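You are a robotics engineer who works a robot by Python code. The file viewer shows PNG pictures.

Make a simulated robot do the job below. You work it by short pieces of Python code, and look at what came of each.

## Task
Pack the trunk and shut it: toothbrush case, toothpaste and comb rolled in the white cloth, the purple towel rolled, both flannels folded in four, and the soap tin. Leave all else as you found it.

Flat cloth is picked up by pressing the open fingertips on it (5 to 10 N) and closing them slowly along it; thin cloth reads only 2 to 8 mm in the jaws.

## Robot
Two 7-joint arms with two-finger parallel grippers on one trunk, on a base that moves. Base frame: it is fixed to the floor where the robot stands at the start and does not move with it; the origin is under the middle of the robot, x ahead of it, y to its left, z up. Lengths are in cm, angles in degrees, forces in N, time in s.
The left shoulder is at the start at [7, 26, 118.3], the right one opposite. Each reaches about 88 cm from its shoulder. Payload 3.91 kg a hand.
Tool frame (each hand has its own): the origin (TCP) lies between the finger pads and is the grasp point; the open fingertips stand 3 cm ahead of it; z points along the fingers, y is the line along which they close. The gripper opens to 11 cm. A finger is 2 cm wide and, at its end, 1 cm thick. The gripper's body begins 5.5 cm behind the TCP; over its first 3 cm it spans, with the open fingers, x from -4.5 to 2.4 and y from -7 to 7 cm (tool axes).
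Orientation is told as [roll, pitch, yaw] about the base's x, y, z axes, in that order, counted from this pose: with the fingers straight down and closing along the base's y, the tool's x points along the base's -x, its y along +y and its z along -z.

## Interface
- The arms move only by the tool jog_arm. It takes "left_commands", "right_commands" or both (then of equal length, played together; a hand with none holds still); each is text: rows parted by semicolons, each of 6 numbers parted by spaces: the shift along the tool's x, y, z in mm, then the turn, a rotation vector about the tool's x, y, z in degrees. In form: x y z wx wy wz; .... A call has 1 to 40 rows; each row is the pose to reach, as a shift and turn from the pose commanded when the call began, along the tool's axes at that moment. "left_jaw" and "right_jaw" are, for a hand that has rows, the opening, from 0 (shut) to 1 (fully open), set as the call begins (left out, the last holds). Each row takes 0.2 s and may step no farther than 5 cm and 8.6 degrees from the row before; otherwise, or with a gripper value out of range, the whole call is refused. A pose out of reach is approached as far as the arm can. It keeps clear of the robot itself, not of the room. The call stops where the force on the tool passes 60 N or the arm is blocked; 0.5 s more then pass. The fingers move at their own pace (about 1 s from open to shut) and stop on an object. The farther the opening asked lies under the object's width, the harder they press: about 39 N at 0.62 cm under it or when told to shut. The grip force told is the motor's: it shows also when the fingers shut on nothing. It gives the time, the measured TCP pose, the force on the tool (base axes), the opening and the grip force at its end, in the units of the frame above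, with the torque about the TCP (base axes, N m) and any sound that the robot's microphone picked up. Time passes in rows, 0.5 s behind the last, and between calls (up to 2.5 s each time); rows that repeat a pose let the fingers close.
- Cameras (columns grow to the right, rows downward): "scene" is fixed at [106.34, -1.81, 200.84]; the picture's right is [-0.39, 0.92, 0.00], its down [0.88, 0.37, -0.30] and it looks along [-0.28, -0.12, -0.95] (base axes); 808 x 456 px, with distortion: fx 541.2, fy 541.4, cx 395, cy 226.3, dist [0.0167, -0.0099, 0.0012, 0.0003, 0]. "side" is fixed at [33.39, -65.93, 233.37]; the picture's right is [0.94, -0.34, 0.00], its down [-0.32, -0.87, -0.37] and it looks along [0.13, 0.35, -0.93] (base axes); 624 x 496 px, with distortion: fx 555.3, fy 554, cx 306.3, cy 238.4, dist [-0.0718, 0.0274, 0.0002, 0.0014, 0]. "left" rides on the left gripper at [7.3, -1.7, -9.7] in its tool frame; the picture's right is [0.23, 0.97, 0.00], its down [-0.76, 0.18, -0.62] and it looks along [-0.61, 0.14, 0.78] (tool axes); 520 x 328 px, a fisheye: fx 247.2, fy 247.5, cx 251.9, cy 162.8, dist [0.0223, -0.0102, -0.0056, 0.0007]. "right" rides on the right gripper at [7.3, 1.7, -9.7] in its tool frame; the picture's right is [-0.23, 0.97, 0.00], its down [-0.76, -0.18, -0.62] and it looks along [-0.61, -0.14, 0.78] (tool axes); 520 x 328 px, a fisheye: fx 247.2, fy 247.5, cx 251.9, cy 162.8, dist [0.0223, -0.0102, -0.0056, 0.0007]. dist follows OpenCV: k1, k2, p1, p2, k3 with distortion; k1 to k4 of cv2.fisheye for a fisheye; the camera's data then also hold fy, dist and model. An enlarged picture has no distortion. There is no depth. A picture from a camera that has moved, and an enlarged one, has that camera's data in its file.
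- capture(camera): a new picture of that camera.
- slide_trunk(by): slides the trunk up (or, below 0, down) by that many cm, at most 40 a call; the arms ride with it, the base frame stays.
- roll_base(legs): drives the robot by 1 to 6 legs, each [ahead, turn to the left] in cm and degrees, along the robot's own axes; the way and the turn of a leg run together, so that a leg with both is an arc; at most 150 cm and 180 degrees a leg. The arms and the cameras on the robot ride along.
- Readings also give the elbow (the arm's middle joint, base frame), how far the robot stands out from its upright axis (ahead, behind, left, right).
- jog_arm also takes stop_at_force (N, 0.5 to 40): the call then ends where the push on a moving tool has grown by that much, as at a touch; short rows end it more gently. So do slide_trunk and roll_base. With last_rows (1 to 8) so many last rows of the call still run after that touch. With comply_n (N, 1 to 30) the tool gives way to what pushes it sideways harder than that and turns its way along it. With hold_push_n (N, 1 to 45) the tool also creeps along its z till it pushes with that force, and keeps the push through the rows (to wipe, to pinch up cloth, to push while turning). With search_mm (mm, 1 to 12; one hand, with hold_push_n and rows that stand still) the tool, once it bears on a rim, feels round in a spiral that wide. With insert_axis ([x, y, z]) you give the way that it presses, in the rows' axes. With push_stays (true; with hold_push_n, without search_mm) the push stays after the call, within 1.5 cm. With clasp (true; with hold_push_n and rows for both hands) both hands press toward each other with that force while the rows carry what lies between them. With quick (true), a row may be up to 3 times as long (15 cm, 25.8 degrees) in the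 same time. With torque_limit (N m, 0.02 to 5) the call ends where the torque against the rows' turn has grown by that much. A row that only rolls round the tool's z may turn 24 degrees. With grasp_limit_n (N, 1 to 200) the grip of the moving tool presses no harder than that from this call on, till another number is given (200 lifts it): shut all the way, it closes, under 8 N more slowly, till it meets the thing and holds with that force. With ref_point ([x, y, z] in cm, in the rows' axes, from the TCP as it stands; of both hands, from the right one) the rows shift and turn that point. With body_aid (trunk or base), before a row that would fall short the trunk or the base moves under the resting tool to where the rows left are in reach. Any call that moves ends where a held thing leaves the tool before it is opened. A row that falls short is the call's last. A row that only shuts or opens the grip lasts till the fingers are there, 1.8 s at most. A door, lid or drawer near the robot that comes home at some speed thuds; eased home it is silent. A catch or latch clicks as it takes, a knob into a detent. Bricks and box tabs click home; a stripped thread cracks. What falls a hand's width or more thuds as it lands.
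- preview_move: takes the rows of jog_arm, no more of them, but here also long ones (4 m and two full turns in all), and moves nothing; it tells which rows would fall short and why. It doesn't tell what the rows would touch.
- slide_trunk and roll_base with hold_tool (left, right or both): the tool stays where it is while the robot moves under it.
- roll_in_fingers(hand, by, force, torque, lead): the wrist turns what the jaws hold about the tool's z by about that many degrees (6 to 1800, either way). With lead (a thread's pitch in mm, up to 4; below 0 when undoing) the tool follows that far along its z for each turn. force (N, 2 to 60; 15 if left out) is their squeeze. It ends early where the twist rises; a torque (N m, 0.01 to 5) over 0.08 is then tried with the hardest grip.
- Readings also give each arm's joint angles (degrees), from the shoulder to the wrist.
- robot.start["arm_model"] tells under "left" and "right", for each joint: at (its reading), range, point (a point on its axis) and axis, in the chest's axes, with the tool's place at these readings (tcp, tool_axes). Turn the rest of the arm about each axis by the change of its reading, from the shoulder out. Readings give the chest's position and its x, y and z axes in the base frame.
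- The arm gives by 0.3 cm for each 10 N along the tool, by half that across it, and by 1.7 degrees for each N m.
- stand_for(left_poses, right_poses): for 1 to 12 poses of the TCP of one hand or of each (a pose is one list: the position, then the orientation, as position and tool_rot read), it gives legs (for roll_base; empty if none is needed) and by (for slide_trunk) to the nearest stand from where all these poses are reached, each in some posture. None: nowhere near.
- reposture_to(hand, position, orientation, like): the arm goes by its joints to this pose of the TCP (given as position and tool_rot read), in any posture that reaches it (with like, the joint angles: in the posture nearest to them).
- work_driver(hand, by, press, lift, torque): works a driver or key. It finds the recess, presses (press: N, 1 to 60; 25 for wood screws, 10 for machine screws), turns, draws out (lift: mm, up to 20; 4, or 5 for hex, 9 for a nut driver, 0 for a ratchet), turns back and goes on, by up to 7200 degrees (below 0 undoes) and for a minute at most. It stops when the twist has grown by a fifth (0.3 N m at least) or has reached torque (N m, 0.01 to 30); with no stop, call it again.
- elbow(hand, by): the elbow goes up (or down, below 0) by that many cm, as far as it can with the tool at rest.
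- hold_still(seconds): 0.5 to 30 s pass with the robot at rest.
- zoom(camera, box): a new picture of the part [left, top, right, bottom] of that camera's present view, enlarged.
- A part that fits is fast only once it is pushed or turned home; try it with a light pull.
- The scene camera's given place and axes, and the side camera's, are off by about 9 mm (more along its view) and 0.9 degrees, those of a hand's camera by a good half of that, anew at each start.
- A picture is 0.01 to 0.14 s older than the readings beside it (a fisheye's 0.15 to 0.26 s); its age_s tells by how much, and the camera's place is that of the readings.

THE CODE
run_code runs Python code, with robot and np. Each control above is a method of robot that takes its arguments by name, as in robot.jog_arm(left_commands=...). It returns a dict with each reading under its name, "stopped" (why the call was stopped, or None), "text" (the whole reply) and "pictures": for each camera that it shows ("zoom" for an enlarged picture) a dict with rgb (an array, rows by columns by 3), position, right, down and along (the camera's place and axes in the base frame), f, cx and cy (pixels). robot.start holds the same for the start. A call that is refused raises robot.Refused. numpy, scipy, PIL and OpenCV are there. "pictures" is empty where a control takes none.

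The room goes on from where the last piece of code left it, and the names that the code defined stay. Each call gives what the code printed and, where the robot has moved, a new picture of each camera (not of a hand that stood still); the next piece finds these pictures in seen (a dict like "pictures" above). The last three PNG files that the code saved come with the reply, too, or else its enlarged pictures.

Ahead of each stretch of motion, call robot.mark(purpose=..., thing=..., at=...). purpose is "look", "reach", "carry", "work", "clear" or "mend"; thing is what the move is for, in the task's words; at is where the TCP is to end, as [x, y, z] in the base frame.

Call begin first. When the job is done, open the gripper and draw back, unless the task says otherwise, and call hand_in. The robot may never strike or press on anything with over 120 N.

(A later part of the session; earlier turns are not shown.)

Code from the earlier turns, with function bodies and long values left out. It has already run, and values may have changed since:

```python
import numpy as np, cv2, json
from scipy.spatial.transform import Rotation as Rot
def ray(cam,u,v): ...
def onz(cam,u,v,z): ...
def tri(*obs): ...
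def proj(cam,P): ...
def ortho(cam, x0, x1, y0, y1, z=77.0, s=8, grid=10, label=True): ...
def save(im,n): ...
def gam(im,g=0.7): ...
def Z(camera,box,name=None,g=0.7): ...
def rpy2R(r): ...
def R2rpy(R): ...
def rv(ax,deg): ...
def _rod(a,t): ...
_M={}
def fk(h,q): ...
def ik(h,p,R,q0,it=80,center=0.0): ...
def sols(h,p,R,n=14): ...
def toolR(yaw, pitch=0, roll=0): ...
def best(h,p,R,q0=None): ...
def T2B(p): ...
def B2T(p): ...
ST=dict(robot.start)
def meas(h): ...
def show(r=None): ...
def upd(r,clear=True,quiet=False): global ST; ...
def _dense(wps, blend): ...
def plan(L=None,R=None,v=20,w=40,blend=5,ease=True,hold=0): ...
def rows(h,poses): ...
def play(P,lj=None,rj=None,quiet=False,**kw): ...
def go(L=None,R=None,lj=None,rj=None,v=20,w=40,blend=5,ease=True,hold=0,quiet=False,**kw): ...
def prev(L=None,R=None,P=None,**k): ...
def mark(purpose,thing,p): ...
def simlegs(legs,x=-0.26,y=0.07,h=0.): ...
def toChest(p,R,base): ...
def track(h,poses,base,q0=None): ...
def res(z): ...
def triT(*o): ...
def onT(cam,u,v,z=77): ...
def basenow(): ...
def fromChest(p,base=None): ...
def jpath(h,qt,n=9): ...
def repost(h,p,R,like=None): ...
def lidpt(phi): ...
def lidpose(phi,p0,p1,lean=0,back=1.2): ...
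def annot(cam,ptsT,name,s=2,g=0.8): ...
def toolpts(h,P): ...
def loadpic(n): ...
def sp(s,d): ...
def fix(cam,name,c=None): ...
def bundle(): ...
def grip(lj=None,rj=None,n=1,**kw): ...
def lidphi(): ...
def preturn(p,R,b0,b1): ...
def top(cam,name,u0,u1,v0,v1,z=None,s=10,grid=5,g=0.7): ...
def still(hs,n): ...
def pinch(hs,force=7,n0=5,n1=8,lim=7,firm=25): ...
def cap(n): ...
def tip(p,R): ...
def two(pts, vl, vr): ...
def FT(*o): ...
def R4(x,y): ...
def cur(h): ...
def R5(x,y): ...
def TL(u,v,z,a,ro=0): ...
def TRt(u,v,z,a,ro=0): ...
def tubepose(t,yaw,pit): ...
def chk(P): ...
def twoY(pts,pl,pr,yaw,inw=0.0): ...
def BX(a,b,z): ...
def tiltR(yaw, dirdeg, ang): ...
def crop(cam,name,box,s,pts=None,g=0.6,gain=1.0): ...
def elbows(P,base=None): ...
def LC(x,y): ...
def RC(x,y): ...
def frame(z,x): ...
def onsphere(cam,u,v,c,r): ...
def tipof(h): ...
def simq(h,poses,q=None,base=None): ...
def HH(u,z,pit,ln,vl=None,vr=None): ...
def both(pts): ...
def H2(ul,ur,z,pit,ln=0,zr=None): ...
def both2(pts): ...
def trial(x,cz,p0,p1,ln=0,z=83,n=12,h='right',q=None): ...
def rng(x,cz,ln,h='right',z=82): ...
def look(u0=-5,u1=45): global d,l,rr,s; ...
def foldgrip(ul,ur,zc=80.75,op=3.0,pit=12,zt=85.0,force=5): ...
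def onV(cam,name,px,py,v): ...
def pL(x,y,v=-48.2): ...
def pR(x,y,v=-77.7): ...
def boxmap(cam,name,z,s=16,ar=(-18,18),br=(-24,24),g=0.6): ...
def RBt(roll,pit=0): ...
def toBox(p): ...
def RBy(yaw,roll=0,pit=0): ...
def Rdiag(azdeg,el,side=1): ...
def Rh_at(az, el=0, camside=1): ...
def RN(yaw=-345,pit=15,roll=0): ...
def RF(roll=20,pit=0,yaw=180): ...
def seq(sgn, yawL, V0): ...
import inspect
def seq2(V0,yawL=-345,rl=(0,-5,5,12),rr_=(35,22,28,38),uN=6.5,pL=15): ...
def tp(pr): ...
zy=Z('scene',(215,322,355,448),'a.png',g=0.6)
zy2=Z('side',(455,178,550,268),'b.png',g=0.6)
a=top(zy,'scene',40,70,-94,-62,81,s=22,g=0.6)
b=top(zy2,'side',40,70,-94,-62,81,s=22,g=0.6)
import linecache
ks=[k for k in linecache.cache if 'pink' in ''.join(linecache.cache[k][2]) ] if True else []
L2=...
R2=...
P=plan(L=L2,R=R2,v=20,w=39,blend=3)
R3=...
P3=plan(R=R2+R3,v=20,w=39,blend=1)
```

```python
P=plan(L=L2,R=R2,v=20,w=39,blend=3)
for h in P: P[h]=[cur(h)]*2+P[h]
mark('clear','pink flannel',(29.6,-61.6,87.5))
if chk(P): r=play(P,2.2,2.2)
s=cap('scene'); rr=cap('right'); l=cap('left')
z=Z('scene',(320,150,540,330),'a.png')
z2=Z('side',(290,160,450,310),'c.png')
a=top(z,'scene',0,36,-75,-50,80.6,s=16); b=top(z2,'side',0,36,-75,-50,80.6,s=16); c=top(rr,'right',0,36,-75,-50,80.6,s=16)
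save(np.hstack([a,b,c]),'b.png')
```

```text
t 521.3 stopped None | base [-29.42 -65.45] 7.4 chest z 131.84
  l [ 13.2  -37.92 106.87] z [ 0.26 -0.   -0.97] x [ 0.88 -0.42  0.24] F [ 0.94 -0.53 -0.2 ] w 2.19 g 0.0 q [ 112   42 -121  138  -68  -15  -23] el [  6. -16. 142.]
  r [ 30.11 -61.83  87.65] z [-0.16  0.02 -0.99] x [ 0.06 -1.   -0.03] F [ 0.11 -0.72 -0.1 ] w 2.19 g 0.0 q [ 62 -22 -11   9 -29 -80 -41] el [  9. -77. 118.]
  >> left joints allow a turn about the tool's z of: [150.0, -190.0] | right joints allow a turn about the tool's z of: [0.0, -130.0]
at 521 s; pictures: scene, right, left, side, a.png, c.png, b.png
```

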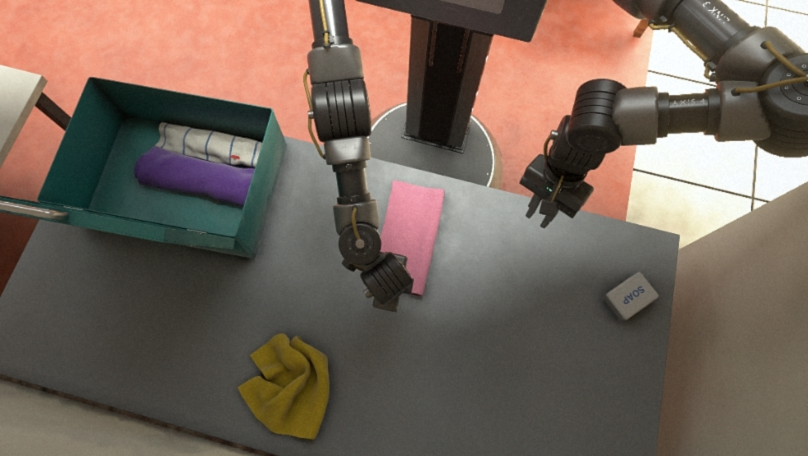

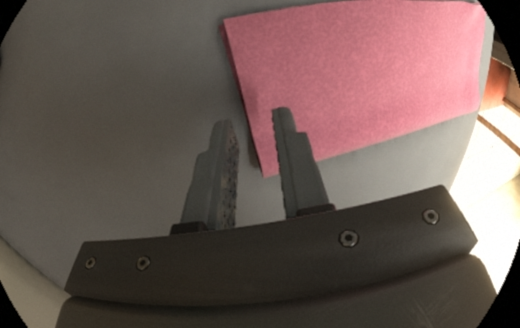

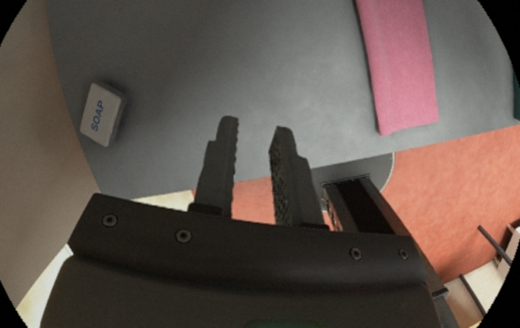

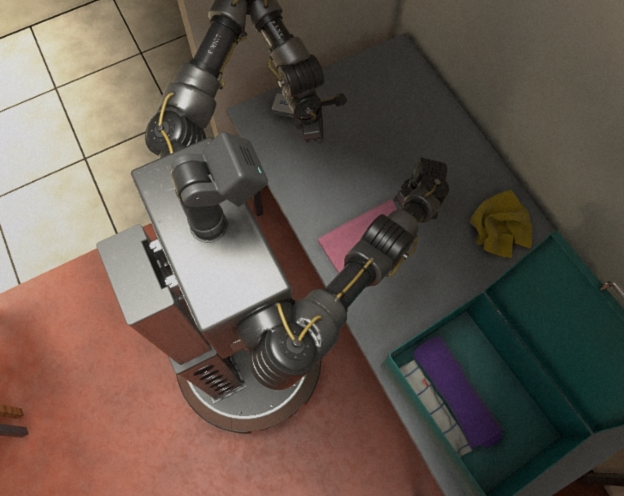

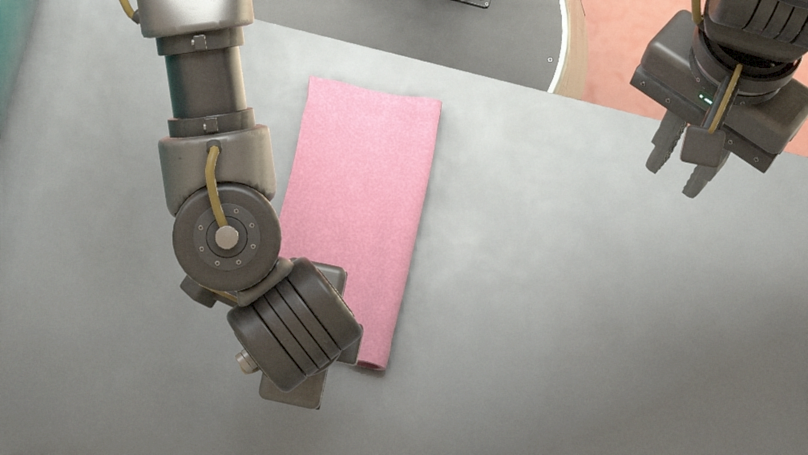

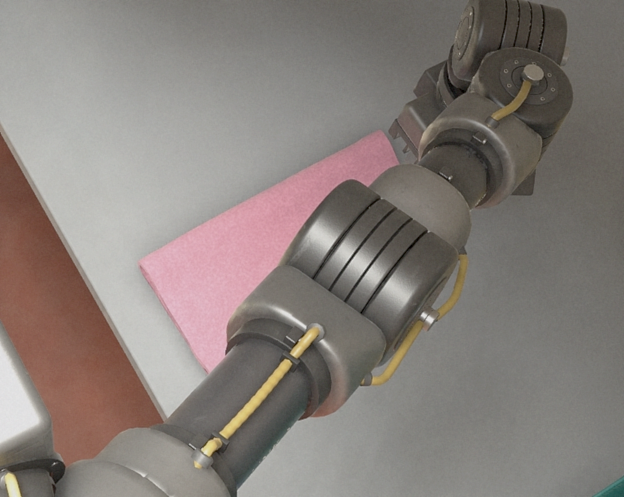

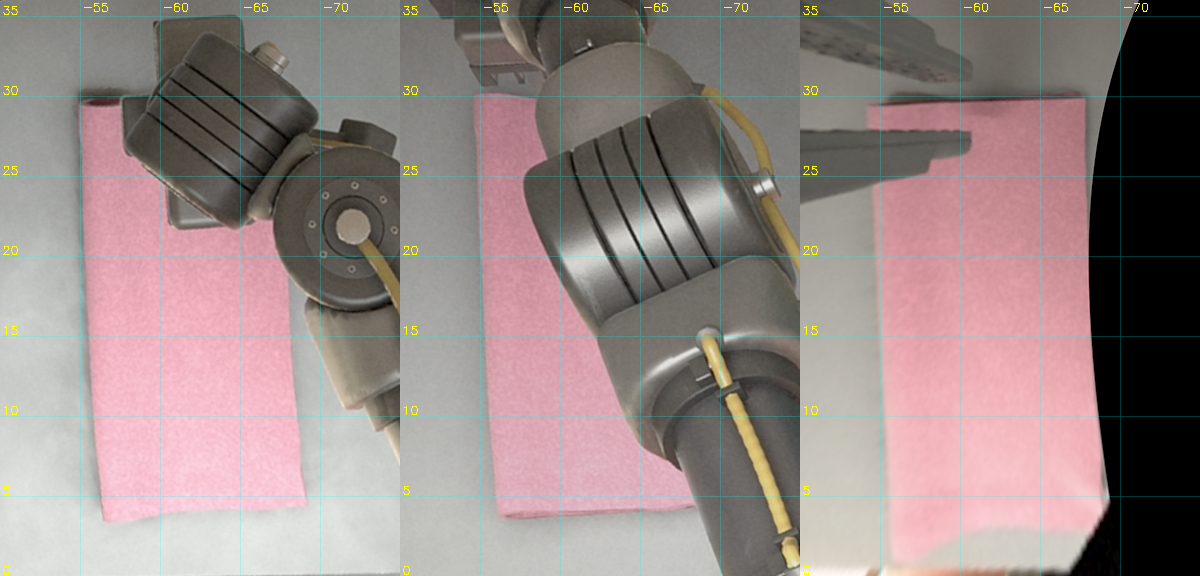

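```python
mark('reach','pink flannel',(29.6,-61.6,83.5))
r=robot.slide_trunk(by=-9,hold_tool='right'); upd(r)
R3=[tip((29.1,-61.6,80.4),toolR(92,-10,0)),tip((26,-61.6,87),toolR(92,0,0)),tip((17,-61.8,91),toolR(92,15,0)),tip((10,-62,87.5),toolR(92,22,0)),tip((6.0,-62.2,82.6),toolR(92,26,0)),tip((4,-62.2,85),toolR(92,20,0))]
P3=plan(R=R3,v=20,w=39,blend=1); print(chk(P3)); elbows(P3)
rr=cap('right'); save(np.hstack([top(rr,'right',24,34,-72,-52,80.3,s=30,grid=1),top(rr,'right',24,34,-72,-52,80.9,s=30,grid=1)]),'b.png')
```

```text
t 523.5 stopped None | base [-29.42 -65.45] 7.4 chest z 122.77
  l [ 13.15 -37.96  97.92] z [ 0.26 -0.   -0.96] x [ 0.87 -0.42  0.24] F [ 0.94 -0.53 -0.1 ] w 2.19 g 0.1 q [ 113   41 -122  138  -67  -15  -23] el [  6. -17. 133.]
  r [ 30.07 -61.78  87.69] z [-0.16  0.02 -0.99] x [ 0.06 -1.   -0.03] F [-0.29 -0.67 -0.2 ] w 2.19 g 0.1 q [ 74 -21 -10   2 -60 -81 -12] el [ 12. -78. 116.]
12 right hand would fall short: row 3, 4, 5, 6, 7, 8, 9, 10, 11, 12 (row 3: joint 2, 5 at its end (1 is at the shoulder); short by 0.6 cm and 1.0 degrees; another posture of the arm reaches the last pose; with body_aid the robot looks for a place from which the rows are in reach)
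False
right elbow v range -78.0 -76.0 end [  9. -77. 108.] [ 59. -23.  -5.   5. -73. -91.   6.]
at 523 s; pictures: scene, left, side, b.png
```

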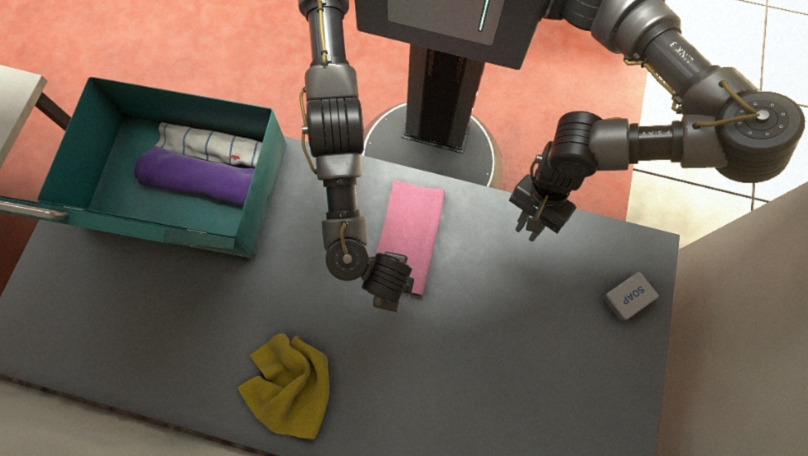

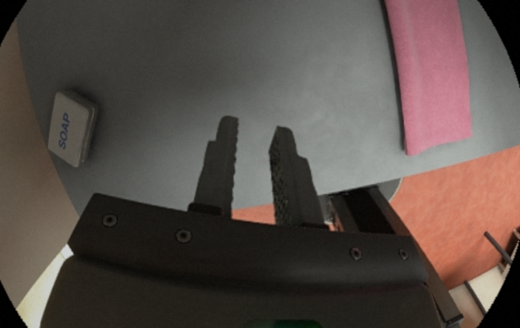

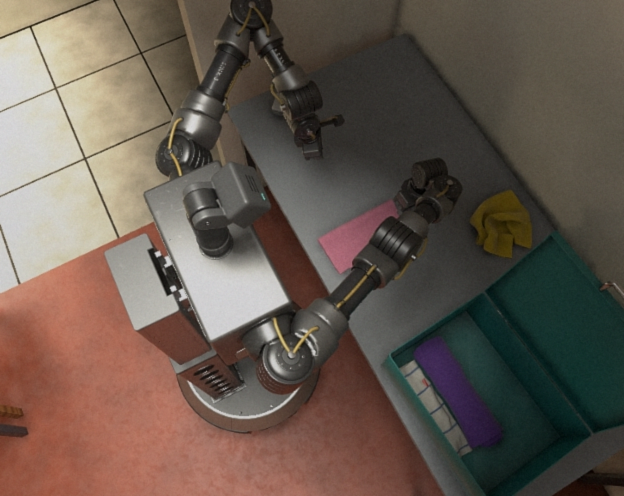

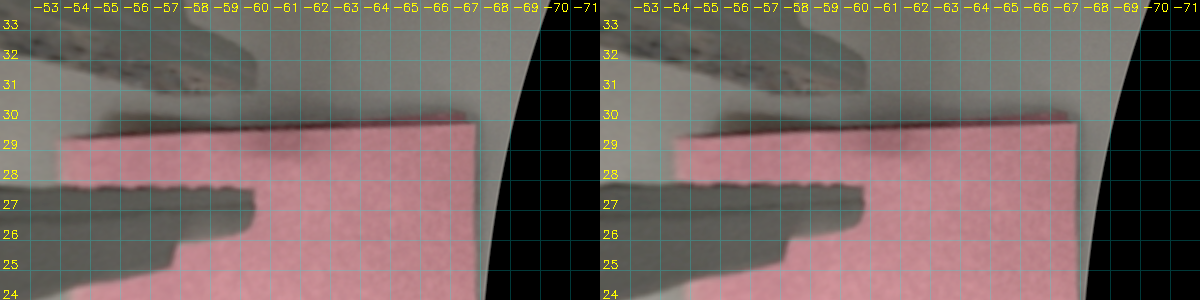

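```python
print(_M['right'][5])
rng=np.random.default_rng(0); rg=_M['right'][5]
p0,R0=cur('right'); sols=[]
for i in range(60):
    q0=np.array([75,0,-100,50,0,0,-60])+rng.normal(0,1,7)*[20,20,40,25,45,45,70]; q0=np.clip(q0,rg[:,0]+3,rg[:,1]-3)
    q,e,J=ik('right',*toChest(p0,R0,basenow()),q0,it=80)
    if e<0.1: sols.append((q,fromChest(J[3])))
sols.sort(key=lambda x:x[0][2])
for q,E in sols[::2]: print(q.round(),E.round(),simq('right',P3['right'],q=q))
```

```text
[[ -66.  170.]
 [ -23.  147.]
 [-147.  147.]
 [   2.  144.]
 [ -84.   84.]
 [-115.  115.]
 [-172.  172.]]
[ 74. -21.  -9.   2. -60. -81. -12.] [ 12. -78. 116.] (array([ 59., -23.,  -5.,   6., -73., -91.,   6.]), 0, np.float64(23.51), array([  9., -77., 108.]))
[ 72. -21.  -8.   5. -61. -83. -12.] [ 12. -78. 115.] (array([ 61., -23.,  -4.,   3., -74., -91.,   6.]), 0, np.float64(23.37), array([  9., -77., 109.]))
[ 65. -21.   1.  18. -61. -96. -13.] [ 11. -78. 111.] (array([ 60., -23.,  -4.,   5., -72., -92.,   5.]), 0, np.float64(23.55), array([  9., -77., 108.]))
at 523 s; pictures: none, as the robot has not moved
```

```python
s=cap('scene'); z=Z('scene',(370,165,460,215),'a.png'); z2=Z('side',(305,225,365,285),'c.png')
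save(np.hstack([top(z,'scene',1,9,-72,-53,80.7,s=30,grid=1),top(z2,'side',1,9,-72,-53,80.7,s=30,grid=1)]),'b.png')
HV=tip((5.8,-62.6,87),toolR(92,10,0))
RF2=[tip((5.4,-62.6,80.4),toolR(92,10,0)),tip((8,-62.5,87),toolR(92,5,0)),tip((17,-62,91.5),toolR(92,-8,0)),tip((24,-61.7,88),toolR(92,-8,0)),tip((28.4,-61.5,82.6),toolR(92,-4,0)),tip((30.5,-61.5,84.5),toolR(92,2,0))]
def path(p0R0,W,n=6):
    out=[];a=p0R0
    for b in W:
        for t in np.linspace(0,1,n+1)[1:]:
            out.append((a[0]+(b[0]-a[0])*t,a[1]@Rot.from_rotvec(Rot.from_matrix(a[1].T@b[1]).as_rotvec()*t).as_matrix()))
        a=b
    return out
qn=np.array(ST['right_joint angles'],float)
sols=[]
for i in range(40):
    q0=np.array([85,10,-120,100,0,0,-60])+rng.normal(0,1,7)*[20,20,25,25,35,35,60]; q0=np.clip(q0,rg[:,0]+3,rg[:,1]-3)
    q,e,J=ik('right',*toChest(*HV,basenow()),q0,it=80)
    if e<0.1: sols.append((q,fromChest(J[3])))
sols.sort(key=lambda x:x[0][2])
for q,E in sols[::3]:
    tips=np.array([fromChest((lambda f:f[0]+3*f[1][:,2])(fk('right',qn+(q-qn)*t))) for t in np.linspace(0,1,21)])
    print(q.round(),E.round(),simq('right',path(HV,RF2),q=q),'zmin',tips[:,2].min().round(1),tips[10].round())
```

```text
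[ 113.  -23. -128.  118.  -46.   -7.  132.] [  9. -75. 134.] (array([  97.,  -21., -143.,   53.,  -43.,   34.,   85.]), 0, np.float64(0.01), array([ 12., -76., 125.])) zmin 84.7 [ 33. -36. 118.]
[ 111.  -21. -126.  118.  -50.   -8.  131.] [ 10. -76. 133.] (array([  97.,  -21., -143.,   53.,  -43.,   34.,   85.]), 0, np.float64(0.02), array([ 12., -76., 125.])) zmin 84.7 [ 34. -37. 117.]
[ 107.  -19. -122.  118.  -56.   -9.  130.] [ 11. -77. 132.] (array([  96.,  -21., -141.,   52.,  -46.,   33.,   83.]), 1, np.float64(0.02), array([ 12., -77., 124.])) zmin 84.7 [ 34. -39. 115.]
[ 103.  -17. -118.  117.  -62.  -10.  129.] [ 12. -78. 130.] (array([  95.,  -20., -137.,   50.,  -52.,   30.,   77.]), 2, np.float64(0.02), array([ 12., -77., 123.])) zmin 84.7 [ 35. -40. 113.]
[  91.  -12. -106.  116.  -81.  -14.  126.] [ 14. -81. 123.] (array([  89.,  -19., -121.,   41.,  -67.,   20.,   62.]), 1, np.float64(0.02), array([ 12., -77., 121.])) zmin 84.7 [ 35. -45. 107.]
[  90.  -12. -105.  116.  -83.  -14.  126.] [ 14. -81. 122.] (array([  89.,  -19., -120.,   40.,  -68.,   19.,   61.]), 1, np.float64(0.02), array([ 12., -77., 120.])) zmin 84.7 [ 35. -45. 107.]
at 523 s; pictures: a.png, c.png, b.png
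```

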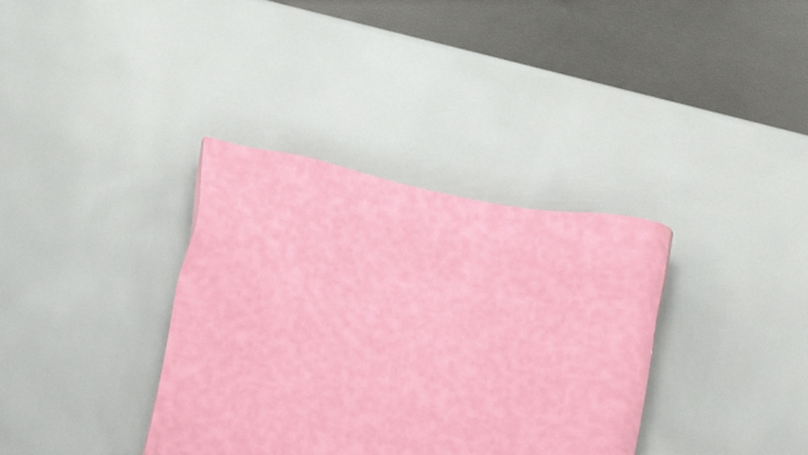

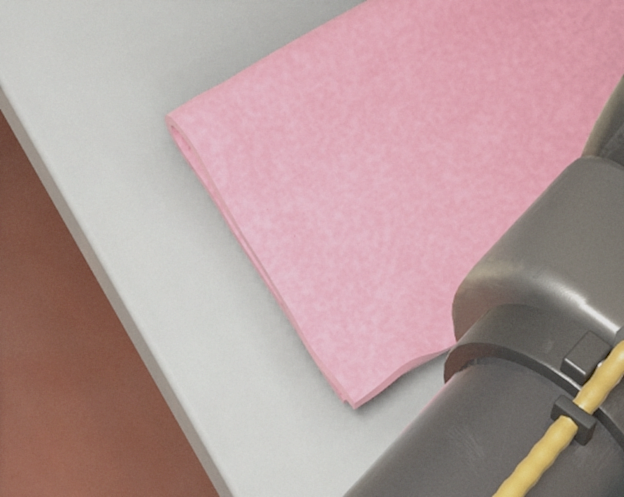

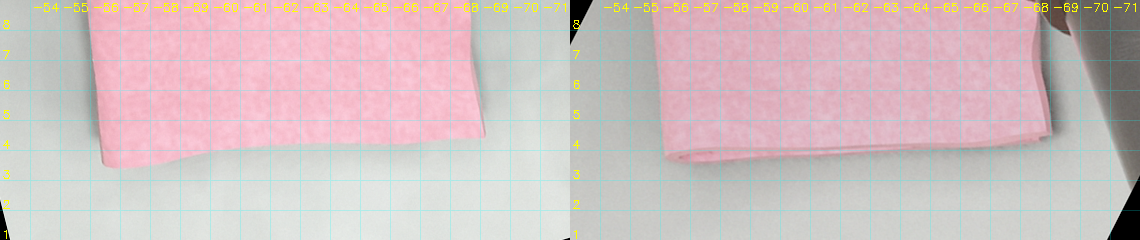

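```python
def pv(P):
    n=len(next(iter(P.values())));idx=np.unique(np.linspace(0,n-1,min(n,40)).round().astype(int))
    return robot.preview_move(**{h+'_commands':rows(h,[P[h][i] for i in idx]) for h in P})['text']
for name,W in dict(
 a=[tip((30,-62,86),toolR(92,10,0)),tip((24,-62,88),toolR(92,20,0)),HV],
 b=[tip((30,-62,86),toolR(92,10,15)),tip((22,-62,88),toolR(92,15,25)),HV],
 c=[tip((30,-62,86),toolR(92,5,-15)),tip((22,-62,88),toolR(92,15,-20)),HV],
 d=[tip((30,-64,86),toolR(92,0,25)),tip((22,-66,88),toolR(92,5,40)),HV],
 e=[tip((33,-62,86),toolR(92,10,10)),tip((30,-62,86),toolR(92,15,20)),tip((20,-62,88),toolR(92,10,20)),HV],
 ).items():
    P=plan(R=W,v=20,w=39,blend=3); print(name,len(P['right']),pv(P)[:260]); print(simq('right',P['right']))
```

```text
a 11 right hand would fall short: row 3, 4, 5, 6, 7, 8, 9, 10, 11 (row 3: the arm would meet the robot's body; short by 0.6 cm and 6.0 degrees; another posture of the arm reaches the last pose; with body_aid the robot looks for a place from which the rows are in re
(array([  14.,   -1.,  -56.,  122.,    5., -114.,  -40.]), 0, np.float64(5.36), array([-12., -88.,  87.]))
b 11 right hand would fall short: row 3, 4, 5, 6, 7, 8, 9, 10, 11 (row 3: the arm would meet the robot's body; short by 0.6 cm and 7.0 degrees; another posture of the arm reaches the last pose; with body_aid the robot looks for a place from which the rows are in re
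(array([  13.,    3.,  -58.,  124.,    9., -106.,  -41.]), 0, np.float64(7.67), array([-13., -91.,  86.]))
c 11 right hand would fall short: row 4, 5, 6, 7, 8, 9, 10, 11 (row 4: joint 2 at its end (1 is at the shoulder); short by 1.8 cm and 9.0 degrees; another posture of the arm reaches the last pose; with body_aid the robot looks for a place from which the rows are in
(array([  -8.,  -23.,  -19.,  126.,  -58., -104.,  -27.]), 0, np.float64(10.76), array([-25., -76.,  88.]))
d 13 right hand would fall short: row 3, 4, 5, 6, 7, 8, 9, 10, 11, 12, 13 (row 3: the arm would meet the robot's body; short by 0.9 cm and 6.0 degrees; another posture of the arm reaches the last pose; with body_aid the robot looks for a place from which the rows a
(array([  63.,  -23.,    8.,    2.,  -83., -101.,   14.]), 0, np.float64(19.42), array([ 10., -77., 110.]))
e 12 right hand would fall short: row 4, 5, 6, 7, 8, 9, 10, 11, 12 (row 4: the arm would meet the robot's body; short by 0.4 cm and 6.0 degrees; another posture of the arm reaches the last pose; with body_aid the robot looks for a place from which the rows are in r
(array([  11.,    4.,  -56.,  124.,    6., -104.,  -41.]), 0, np.float64(8.17), array([-14., -91.,  86.]))
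at 523 s; pictures: scene, side
```

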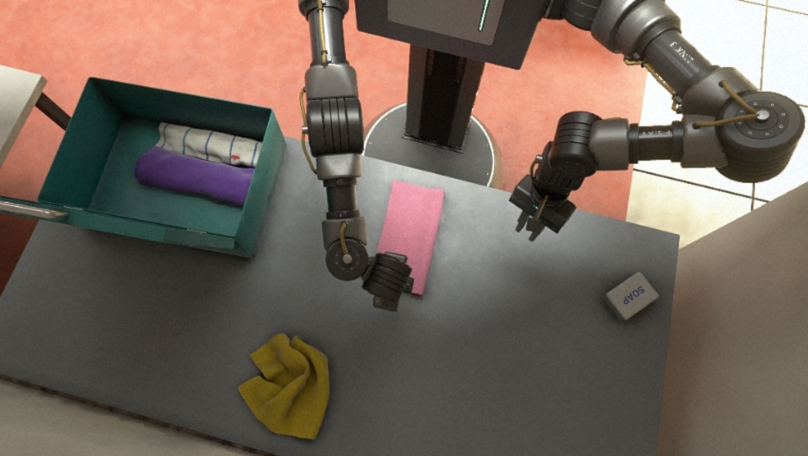

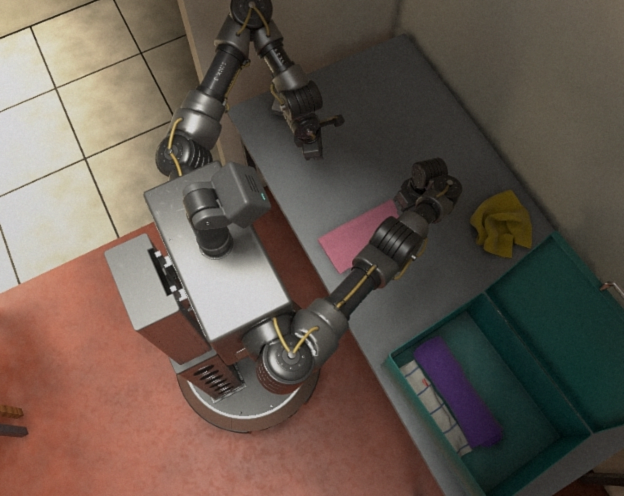

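```python
for tp_,pit in(((28,-62,87),3),((25,-62,87),5),((22,-62,87),5),((18,-62,87),8)):
    G=tip(tp_,toolR(92,pit,0))
    q,e,J=ik('right',*toChest(*G,basenow()),[92,-15,-120,55,-62,15,70],it=80)
    tips=np.array([fromChest((lambda f:f[0]+3*f[1][:,2])(fk('right',qn+(q-qn)*t))) for t in np.linspace(0,1,21)])
    print(tp_,q.round(),round(e,2),fromChest(J[3]).round(),'zmin',tips[:,2].min().round(1),tips[5].round(),tips[10].round(),tips[15].round(),simq('right',path(G,[HV]+RF2),q=q))
```

```text
(28, -62, 87) [  94.  -13. -118.   60.  -66.   15.   73.] 0.0 [ 13. -81. 124.] zmin 84.7 [ 41. -59.  93.] [ 42. -53.  99.] [ 36. -51.  95.] (array([  90.,  -19., -125.,   43.,  -64.,   23.,   66.]), 2, np.float64(0.02), array([ 12., -77., 121.]))
(25, -62, 87) [  95.  -10. -114.   72.  -67.    7.   81.] 0.0 [ 14. -83. 125.] zmin 84.7 [ 42. -59.  95.] [ 43. -52. 101.] [ 35. -50.  97.] (array([  91.,  -19., -125.,   44.,  -63.,   23.,   66.]), 2, np.float64(0.02), array([ 12., -77., 121.]))
(22, -62, 87) [  95.   -8. -112.   80.  -68.    4.   87.] 0.0 [ 14. -83. 125.] zmin 84.7 [ 42. -59.  96.] [ 42. -52. 103.] [ 33. -50.  98.] (array([  91.,  -19., -125.,   44.,  -63.,   23.,   66.]), 2, np.float64(0.02), array([ 12., -77., 121.]))
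(18, -62, 87) [  95.   -8. -111.   92.  -70.   -4.   98.] 0.0 [ 14. -84. 125.] zmin 84.7 [ 43. -58.  97.] [ 41. -50. 105.] [ 30. -48.  99.] (array([  91.,  -19., -125.,   44.,  -63.,   23.,   66.]), 2, np.float64(0.02), array([ 12., -77., 121.]))
at 523 s; pictures: none, as the robot has not moved
```

```python
G=tip((28,-62,87),toolR(92,3,0))
mark('reach','pink flannel',tuple(HV[0]))
try:
    repost('right',*G,like=[97,-15,-122,60,-61,18,75])
    P=plan(R=[tip((14,-62.4,88),toolR(92,7,0)),tip((5.4,-62.6,84.5),toolR(92,10,0))],v=22,w=39,blend=4)
    if chk(P): r=play(P,None,3.2)
    P3=plan(R=RF2,v=20,w=39,blend=1); print(chk(P3)); elbows(P3)
    rr=cap('right'); save(np.hstack([top(rr,'right',0,10,-72,-52,80.3,s=30,grid=1),top(rr,'right',0,10,-72,-52,80.9,s=30,grid=1)]),'b.png')
except robot.Refused as e: print(e)
```

```text
t 527.1 stopped None | base [-29.42 -65.45] 7.4 chest z 122.74
  l [ 13.18 -37.92  97.87] z [ 0.26 -0.   -0.97] x [ 0.87 -0.42  0.24] F [ 1.05 -0.44  0.4 ] w 2.19 g 0.0 q [ 113   42 -121  138  -68  -15  -23] el [  6. -16. 133.]
  r [ 27.83 -62.01  90.02] z [ 0.05 -0.   -1.  ] x [ 0.03 -1.    0.  ] F [ 0.46 -0.36 -0.3 ] w 2.19 g 0.1 q [  96  -13 -120   61  -63   17   76] el [ 13. -81. 125.]
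t 529.0 stopped None | base [-29.42 -65.45] 7.4 chest z 122.46
  l [ 13.19 -37.96  97.88] z [ 0.26 -0.   -0.97] x [ 0.87 -0.42  0.24] F [ 0.77 -0.3  -0.5 ] w 2.19 g 0.0 q [ 113   42 -121  138  -68  -14  -23] el [  5. -16. 133.]
  r [  4.85 -62.64  87.36] z [ 0.17  0.   -0.99] x [ 0.03 -1.    0.  ] F [ 0.23 -0.53 -0.3 ] w 3.17 g 0.0 q [  93  -14 -113  115  -73  -15  126] el [ 13. -80. 123.]
  >> right joints allow a turn about the tool's z of: [40.0, -300.0]
True
right elbow v range -85.0 -77.0 end [ 12. -77. 122.] [  92.  -19. -127.   45.  -62.   24.   68.]
at 529 s; pictures: scene, right, side, b.png
```

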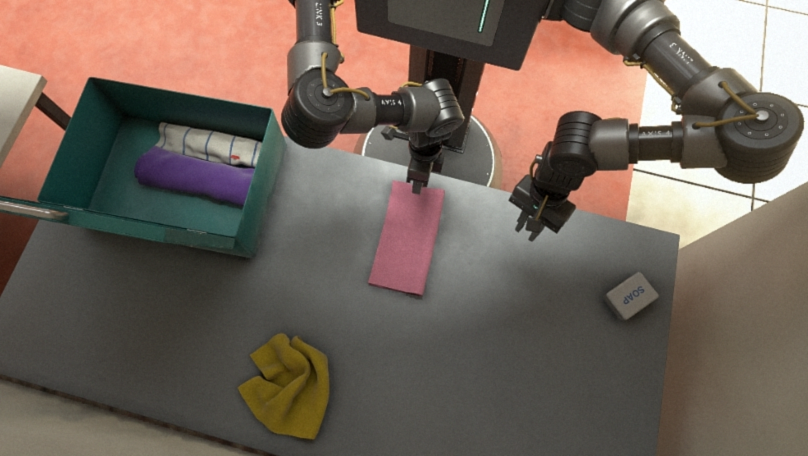

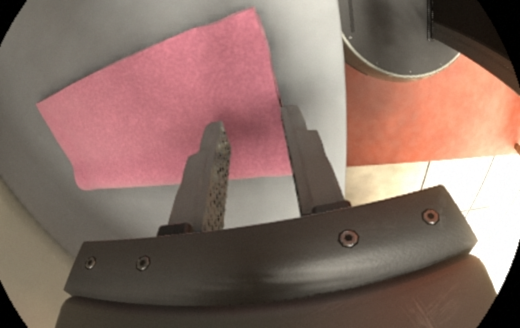

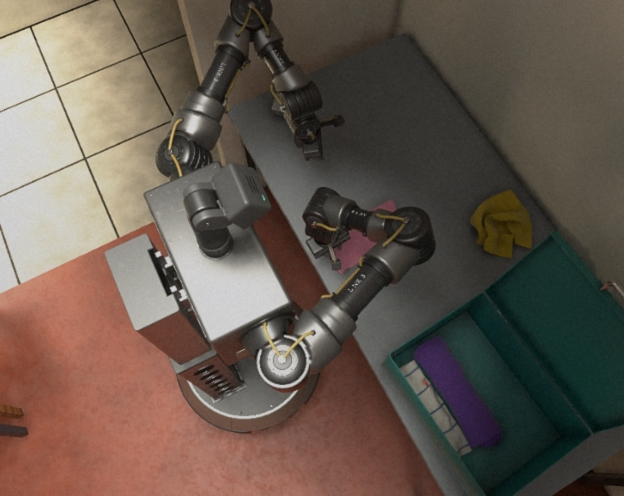

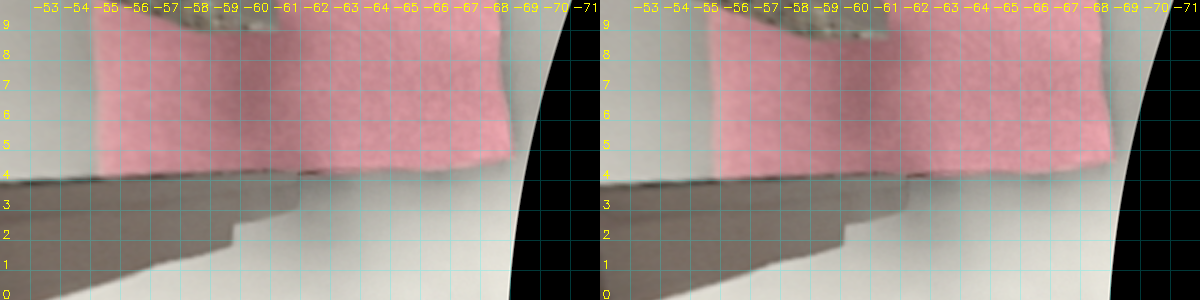

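```python
Rp=toolR(92,11,0)
mark('reach','pink flannel',tuple(tip((5.4,-63.2,80.6),Rp)[0]))
r=go(R=[tip((5.4,-63.2,80.6),Rp)],v=8,quiet=True); print(ST['right_force'])
mark('work','pink flannel',tuple(tip((5.4,-63.2,80.6),Rp)[0]))
r=pinch(['right'],force=5,n0=2,n1=8,lim=8)
r=grip(None,0,n=2,grasp_limit_n=18)
rr=cap('right'); save(np.array(crop(rr,'right',(130,0,390,230),4)),'b.png')
z2=Z('side',(305,205,385,285),'c.png'); z=Z('scene',(370,160,470,225),'a.png')
```

```text
[0.7, -0.5, -0.3]
pressed [('right', np.float64(83.26), 6.5)]
closed [('right', np.float64(83.27), 5.3, 1.23, 6.5)]
t 535.3 stopped None | base [-29.42 -65.45] 7.4 chest z 122.81
  l [ 13.16 -37.94  97.89] z [ 0.26 -0.   -0.96] x [ 0.87 -0.42  0.24] F [ 0.81 -0.71  0.1 ] w 2.19 g 0.1 q [ 113   42 -121  138  -68  -15  -23] el [  6. -16. 133.]
  r [  4.94 -63.15  83.43] z [ 0.2  -0.   -0.98] x [ 0.03 -1.    0.01] F [ 1.48 -1.    5.5 ] w 1.06 g 16.2 q [  88  -15 -119  112  -71  -21  125] el [ 13. -79. 120.]
  >> right joints allow a turn about the tool's z of: [50.0, -300.0]
at 535 s; pictures: scene, right, side, b.png, c.png, a.png
```

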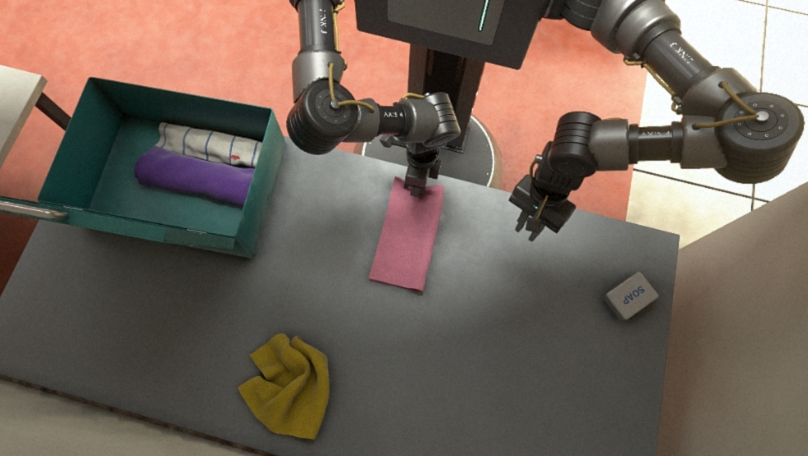

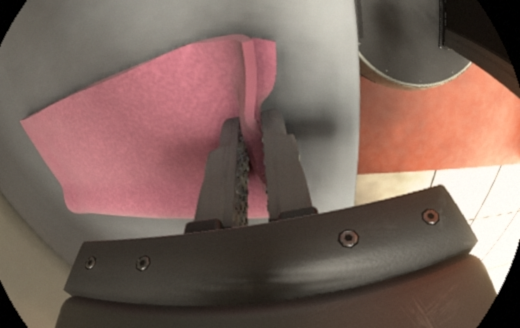

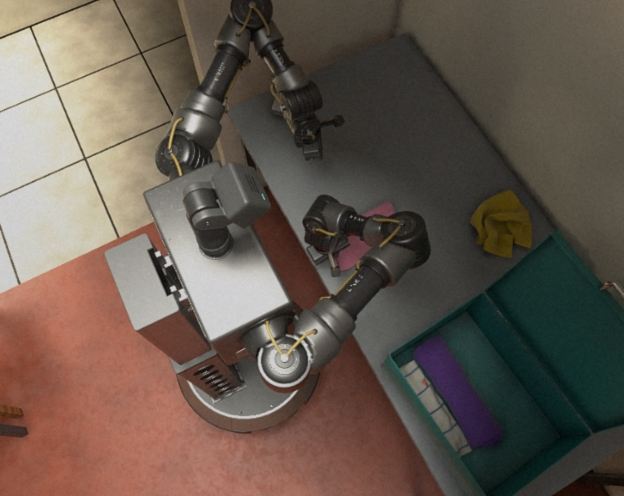

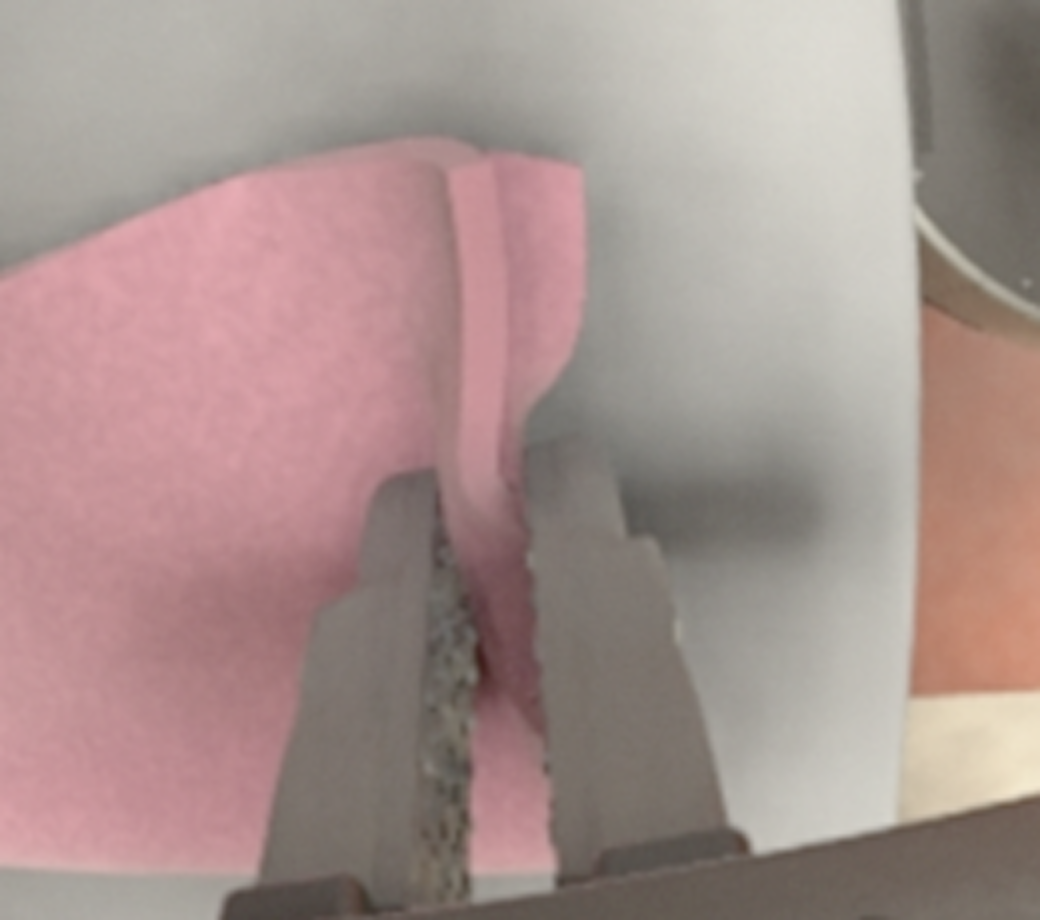

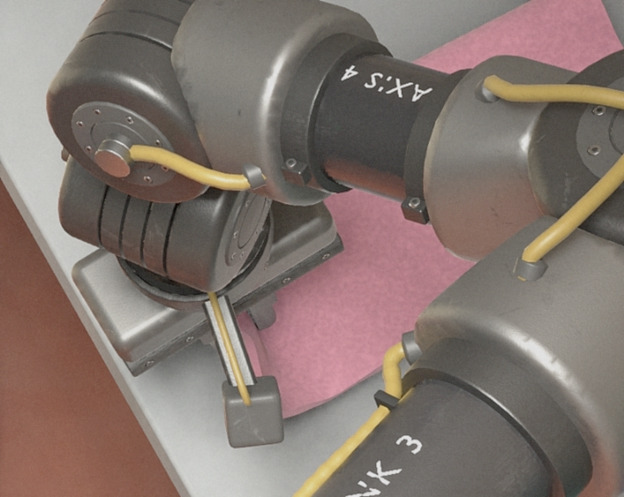

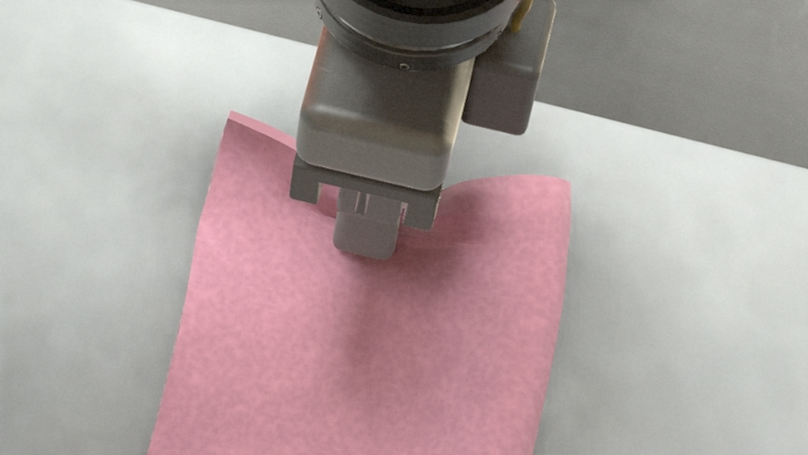

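```python
mark('work','pink flannel',(12,-63,92))
P=plan(R=[tip((6.0,-63.2,84),toolR(92,8,0)),tip((11,-63,89),toolR(92,-5,0))],v=12,w=39,blend=3)
if chk(P): r=play(P)
rr=cap('right'); save(np.array(crop(rr,'right',(60,0,460,260),2.5)),'b.png')
z=Z('scene',(340,160,480,310),'a.png'); l=cap('left'); save(np.array(crop(l,'left',(330,0,520,190),4)),'c.png')
```

```text
t 537.2 stopped None | base [-29.43 -65.45] 7.4 chest z 122.8
  l [ 13.16 -37.91  97.87] z [ 0.26 -0.   -0.97] x [ 0.87 -0.42  0.24] F [ 1.25 -0.47  0.  ] w 2.19 g 0.0 q [ 113   42 -121  138  -68  -15  -23] el [  6. -16. 133.]
  r [ 11.35 -63.    91.96] z [-0.09 -0.   -1.  ] x [ 0.04 -1.   -0.  ] F [-0.15 -0.38 -0.7 ] w 1.04 g 15.5 q [  96   -5 -108   99  -69    9  102] el [ 14. -85. 126.]
  >> right joints allow a turn about the tool's z of: [70.0, -290.0]
at 537 s; pictures: scene, right, side, b.png, a.png, c.png
```

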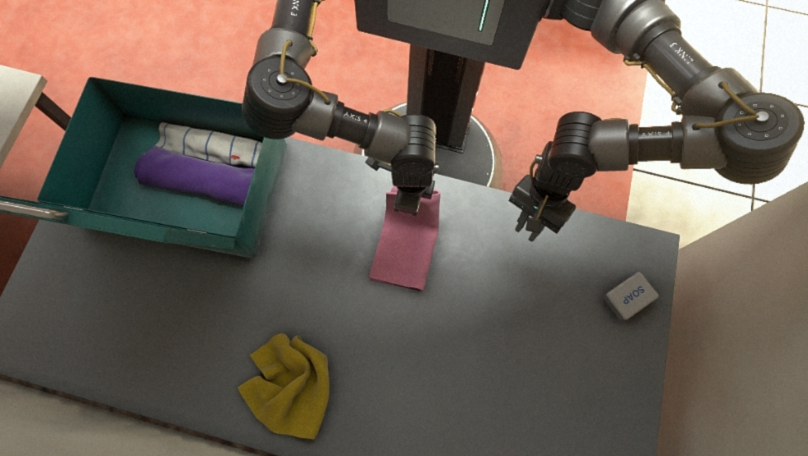

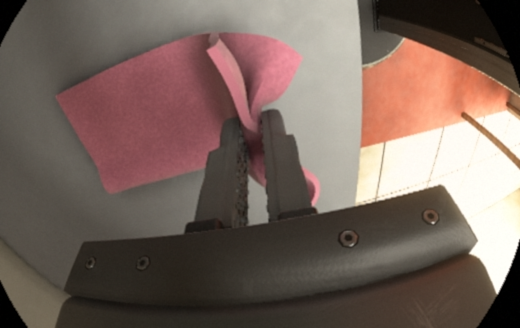

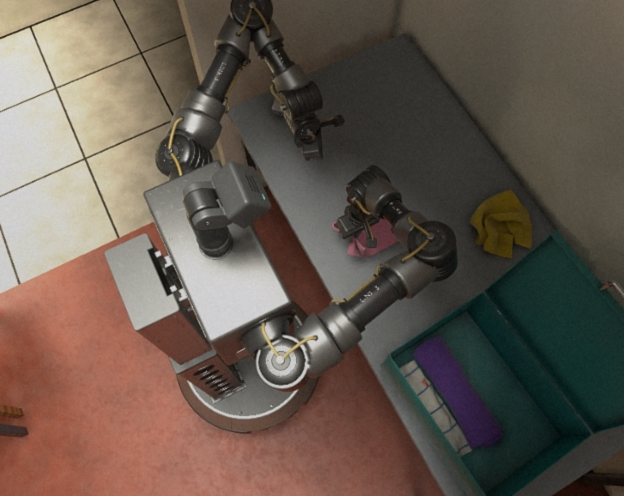

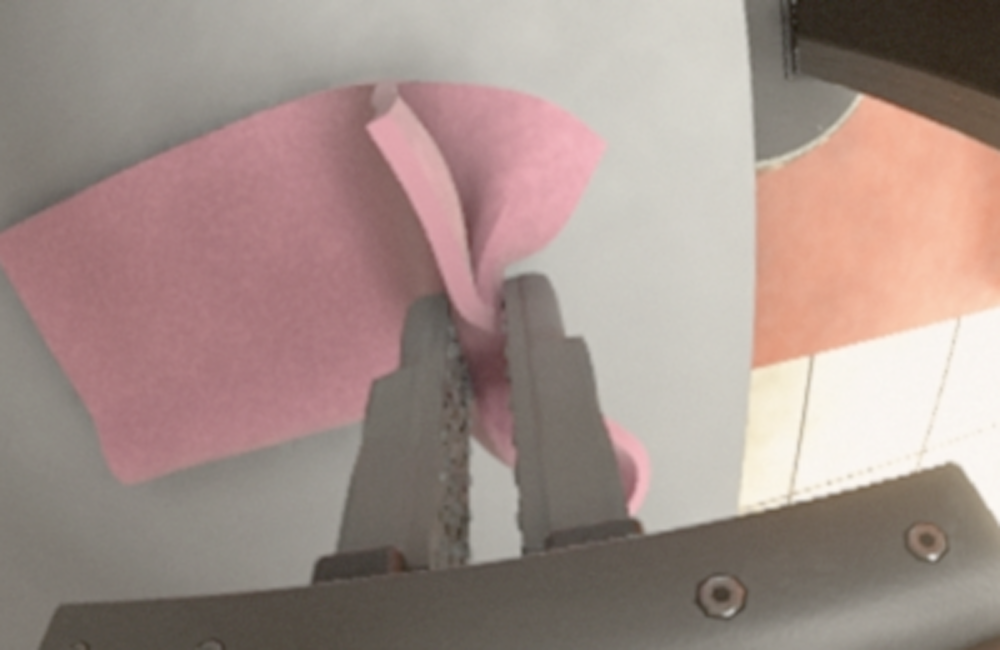

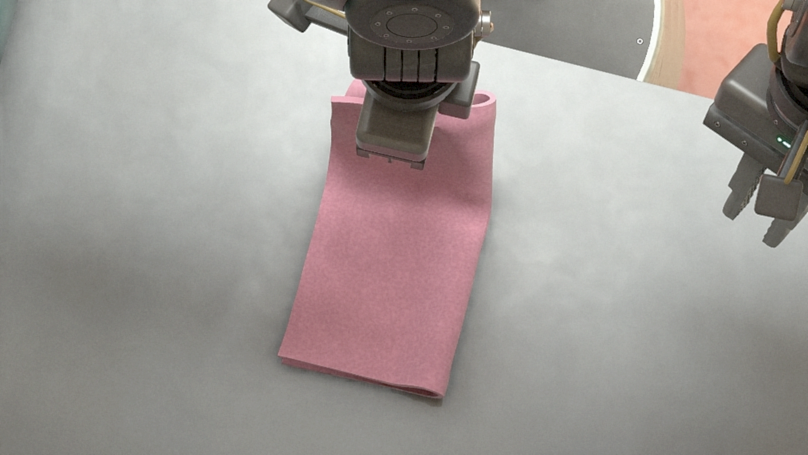

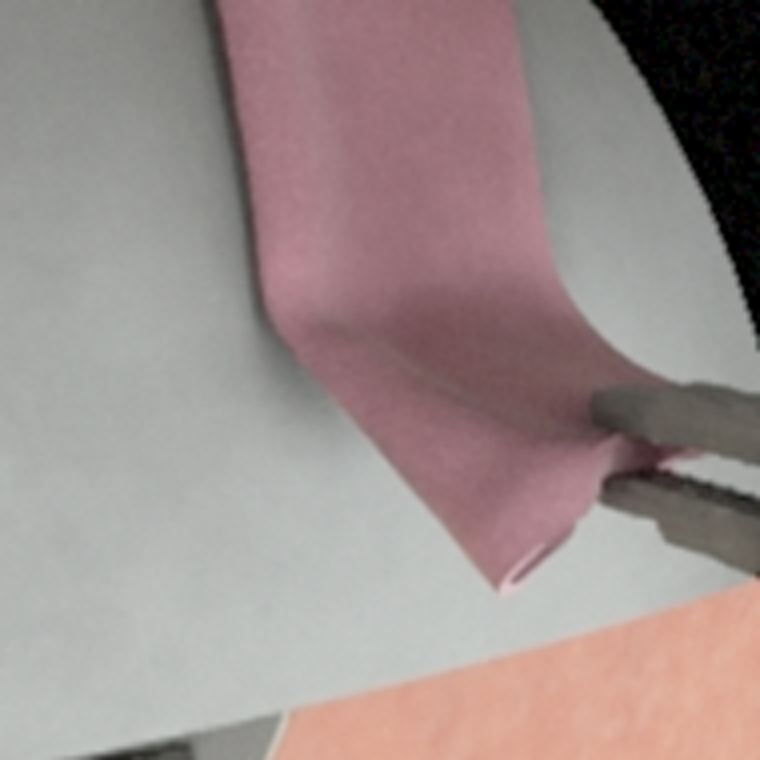

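```python
print(onT(fix(z,'scene'),280,360,80.5),onT(fix(z,'scene'),444,400,80.8))
W=[tip((18,-62.7,89.5),toolR(92,-14,0)),tip((23.8,-62.5,86.8),toolR(92,-12,0)),tip((26.6,-62.4,82.9),toolR(92,-8,0))]
W2=[tip((28.8,-62.4,84.2),toolR(92,-2,0)),tip((27,-62.2,88),toolR(92,3,0)),tip((18.5,-62,86),toolR(92,11,0))]
print(chk(plan(R=W+W2,v=12,w=39,blend=2)),simq('right',path(cur('right'),W+W2)))
P=plan(R=W,v=12,w=39,blend=3)
mark('work','pink flannel',tuple(W[-1][0]))
if chk(P): r=play(P)
rr=cap('right'); save(np.array(crop(rr,'right',(60,0,460,260),2.5)),'b.png')
z=Z('scene',(340,190,480,320),'a.png'); l=cap('left'); save(np.array(crop(l,'left',(300,0,520,160),4)),'c.png')
```

```text
[ 29.11 -67.59  80.5 ] [ 28.67 -54.99  80.8 ]
True (array([  96.,   -9., -115.,   93.,  -66.,   -6.,  100.]), 4, np.float64(0.02), array([ 14., -83., 125.]))
t 539.7 stopped None | base [-29.42 -65.45] 7.4 chest z 122.6
  l [ 13.18 -37.93  97.87] z [ 0.26 -0.   -0.97] x [ 0.87 -0.42  0.24] F [ 0.97 -0.33  0.  ] w 2.19 g 0.0 q [ 113   42 -121  138  -68  -15  -23] el [  6. -16. 133.]
  r [ 26.98 -62.54  85.85] z [-0.14 -0.   -0.99] x [ 0.04 -1.   -0.01] F [-0.16 -0.48  0.  ] w 1.04 g 15.7 q [  90  -19 -129   44  -64   34   66] el [ 12. -77. 120.]
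  >> right joints allow a turn about the tool's z of: [130.0, -260.0]
at 540 s; pictures: scene, right, side, b.png, a.png, c.png
```

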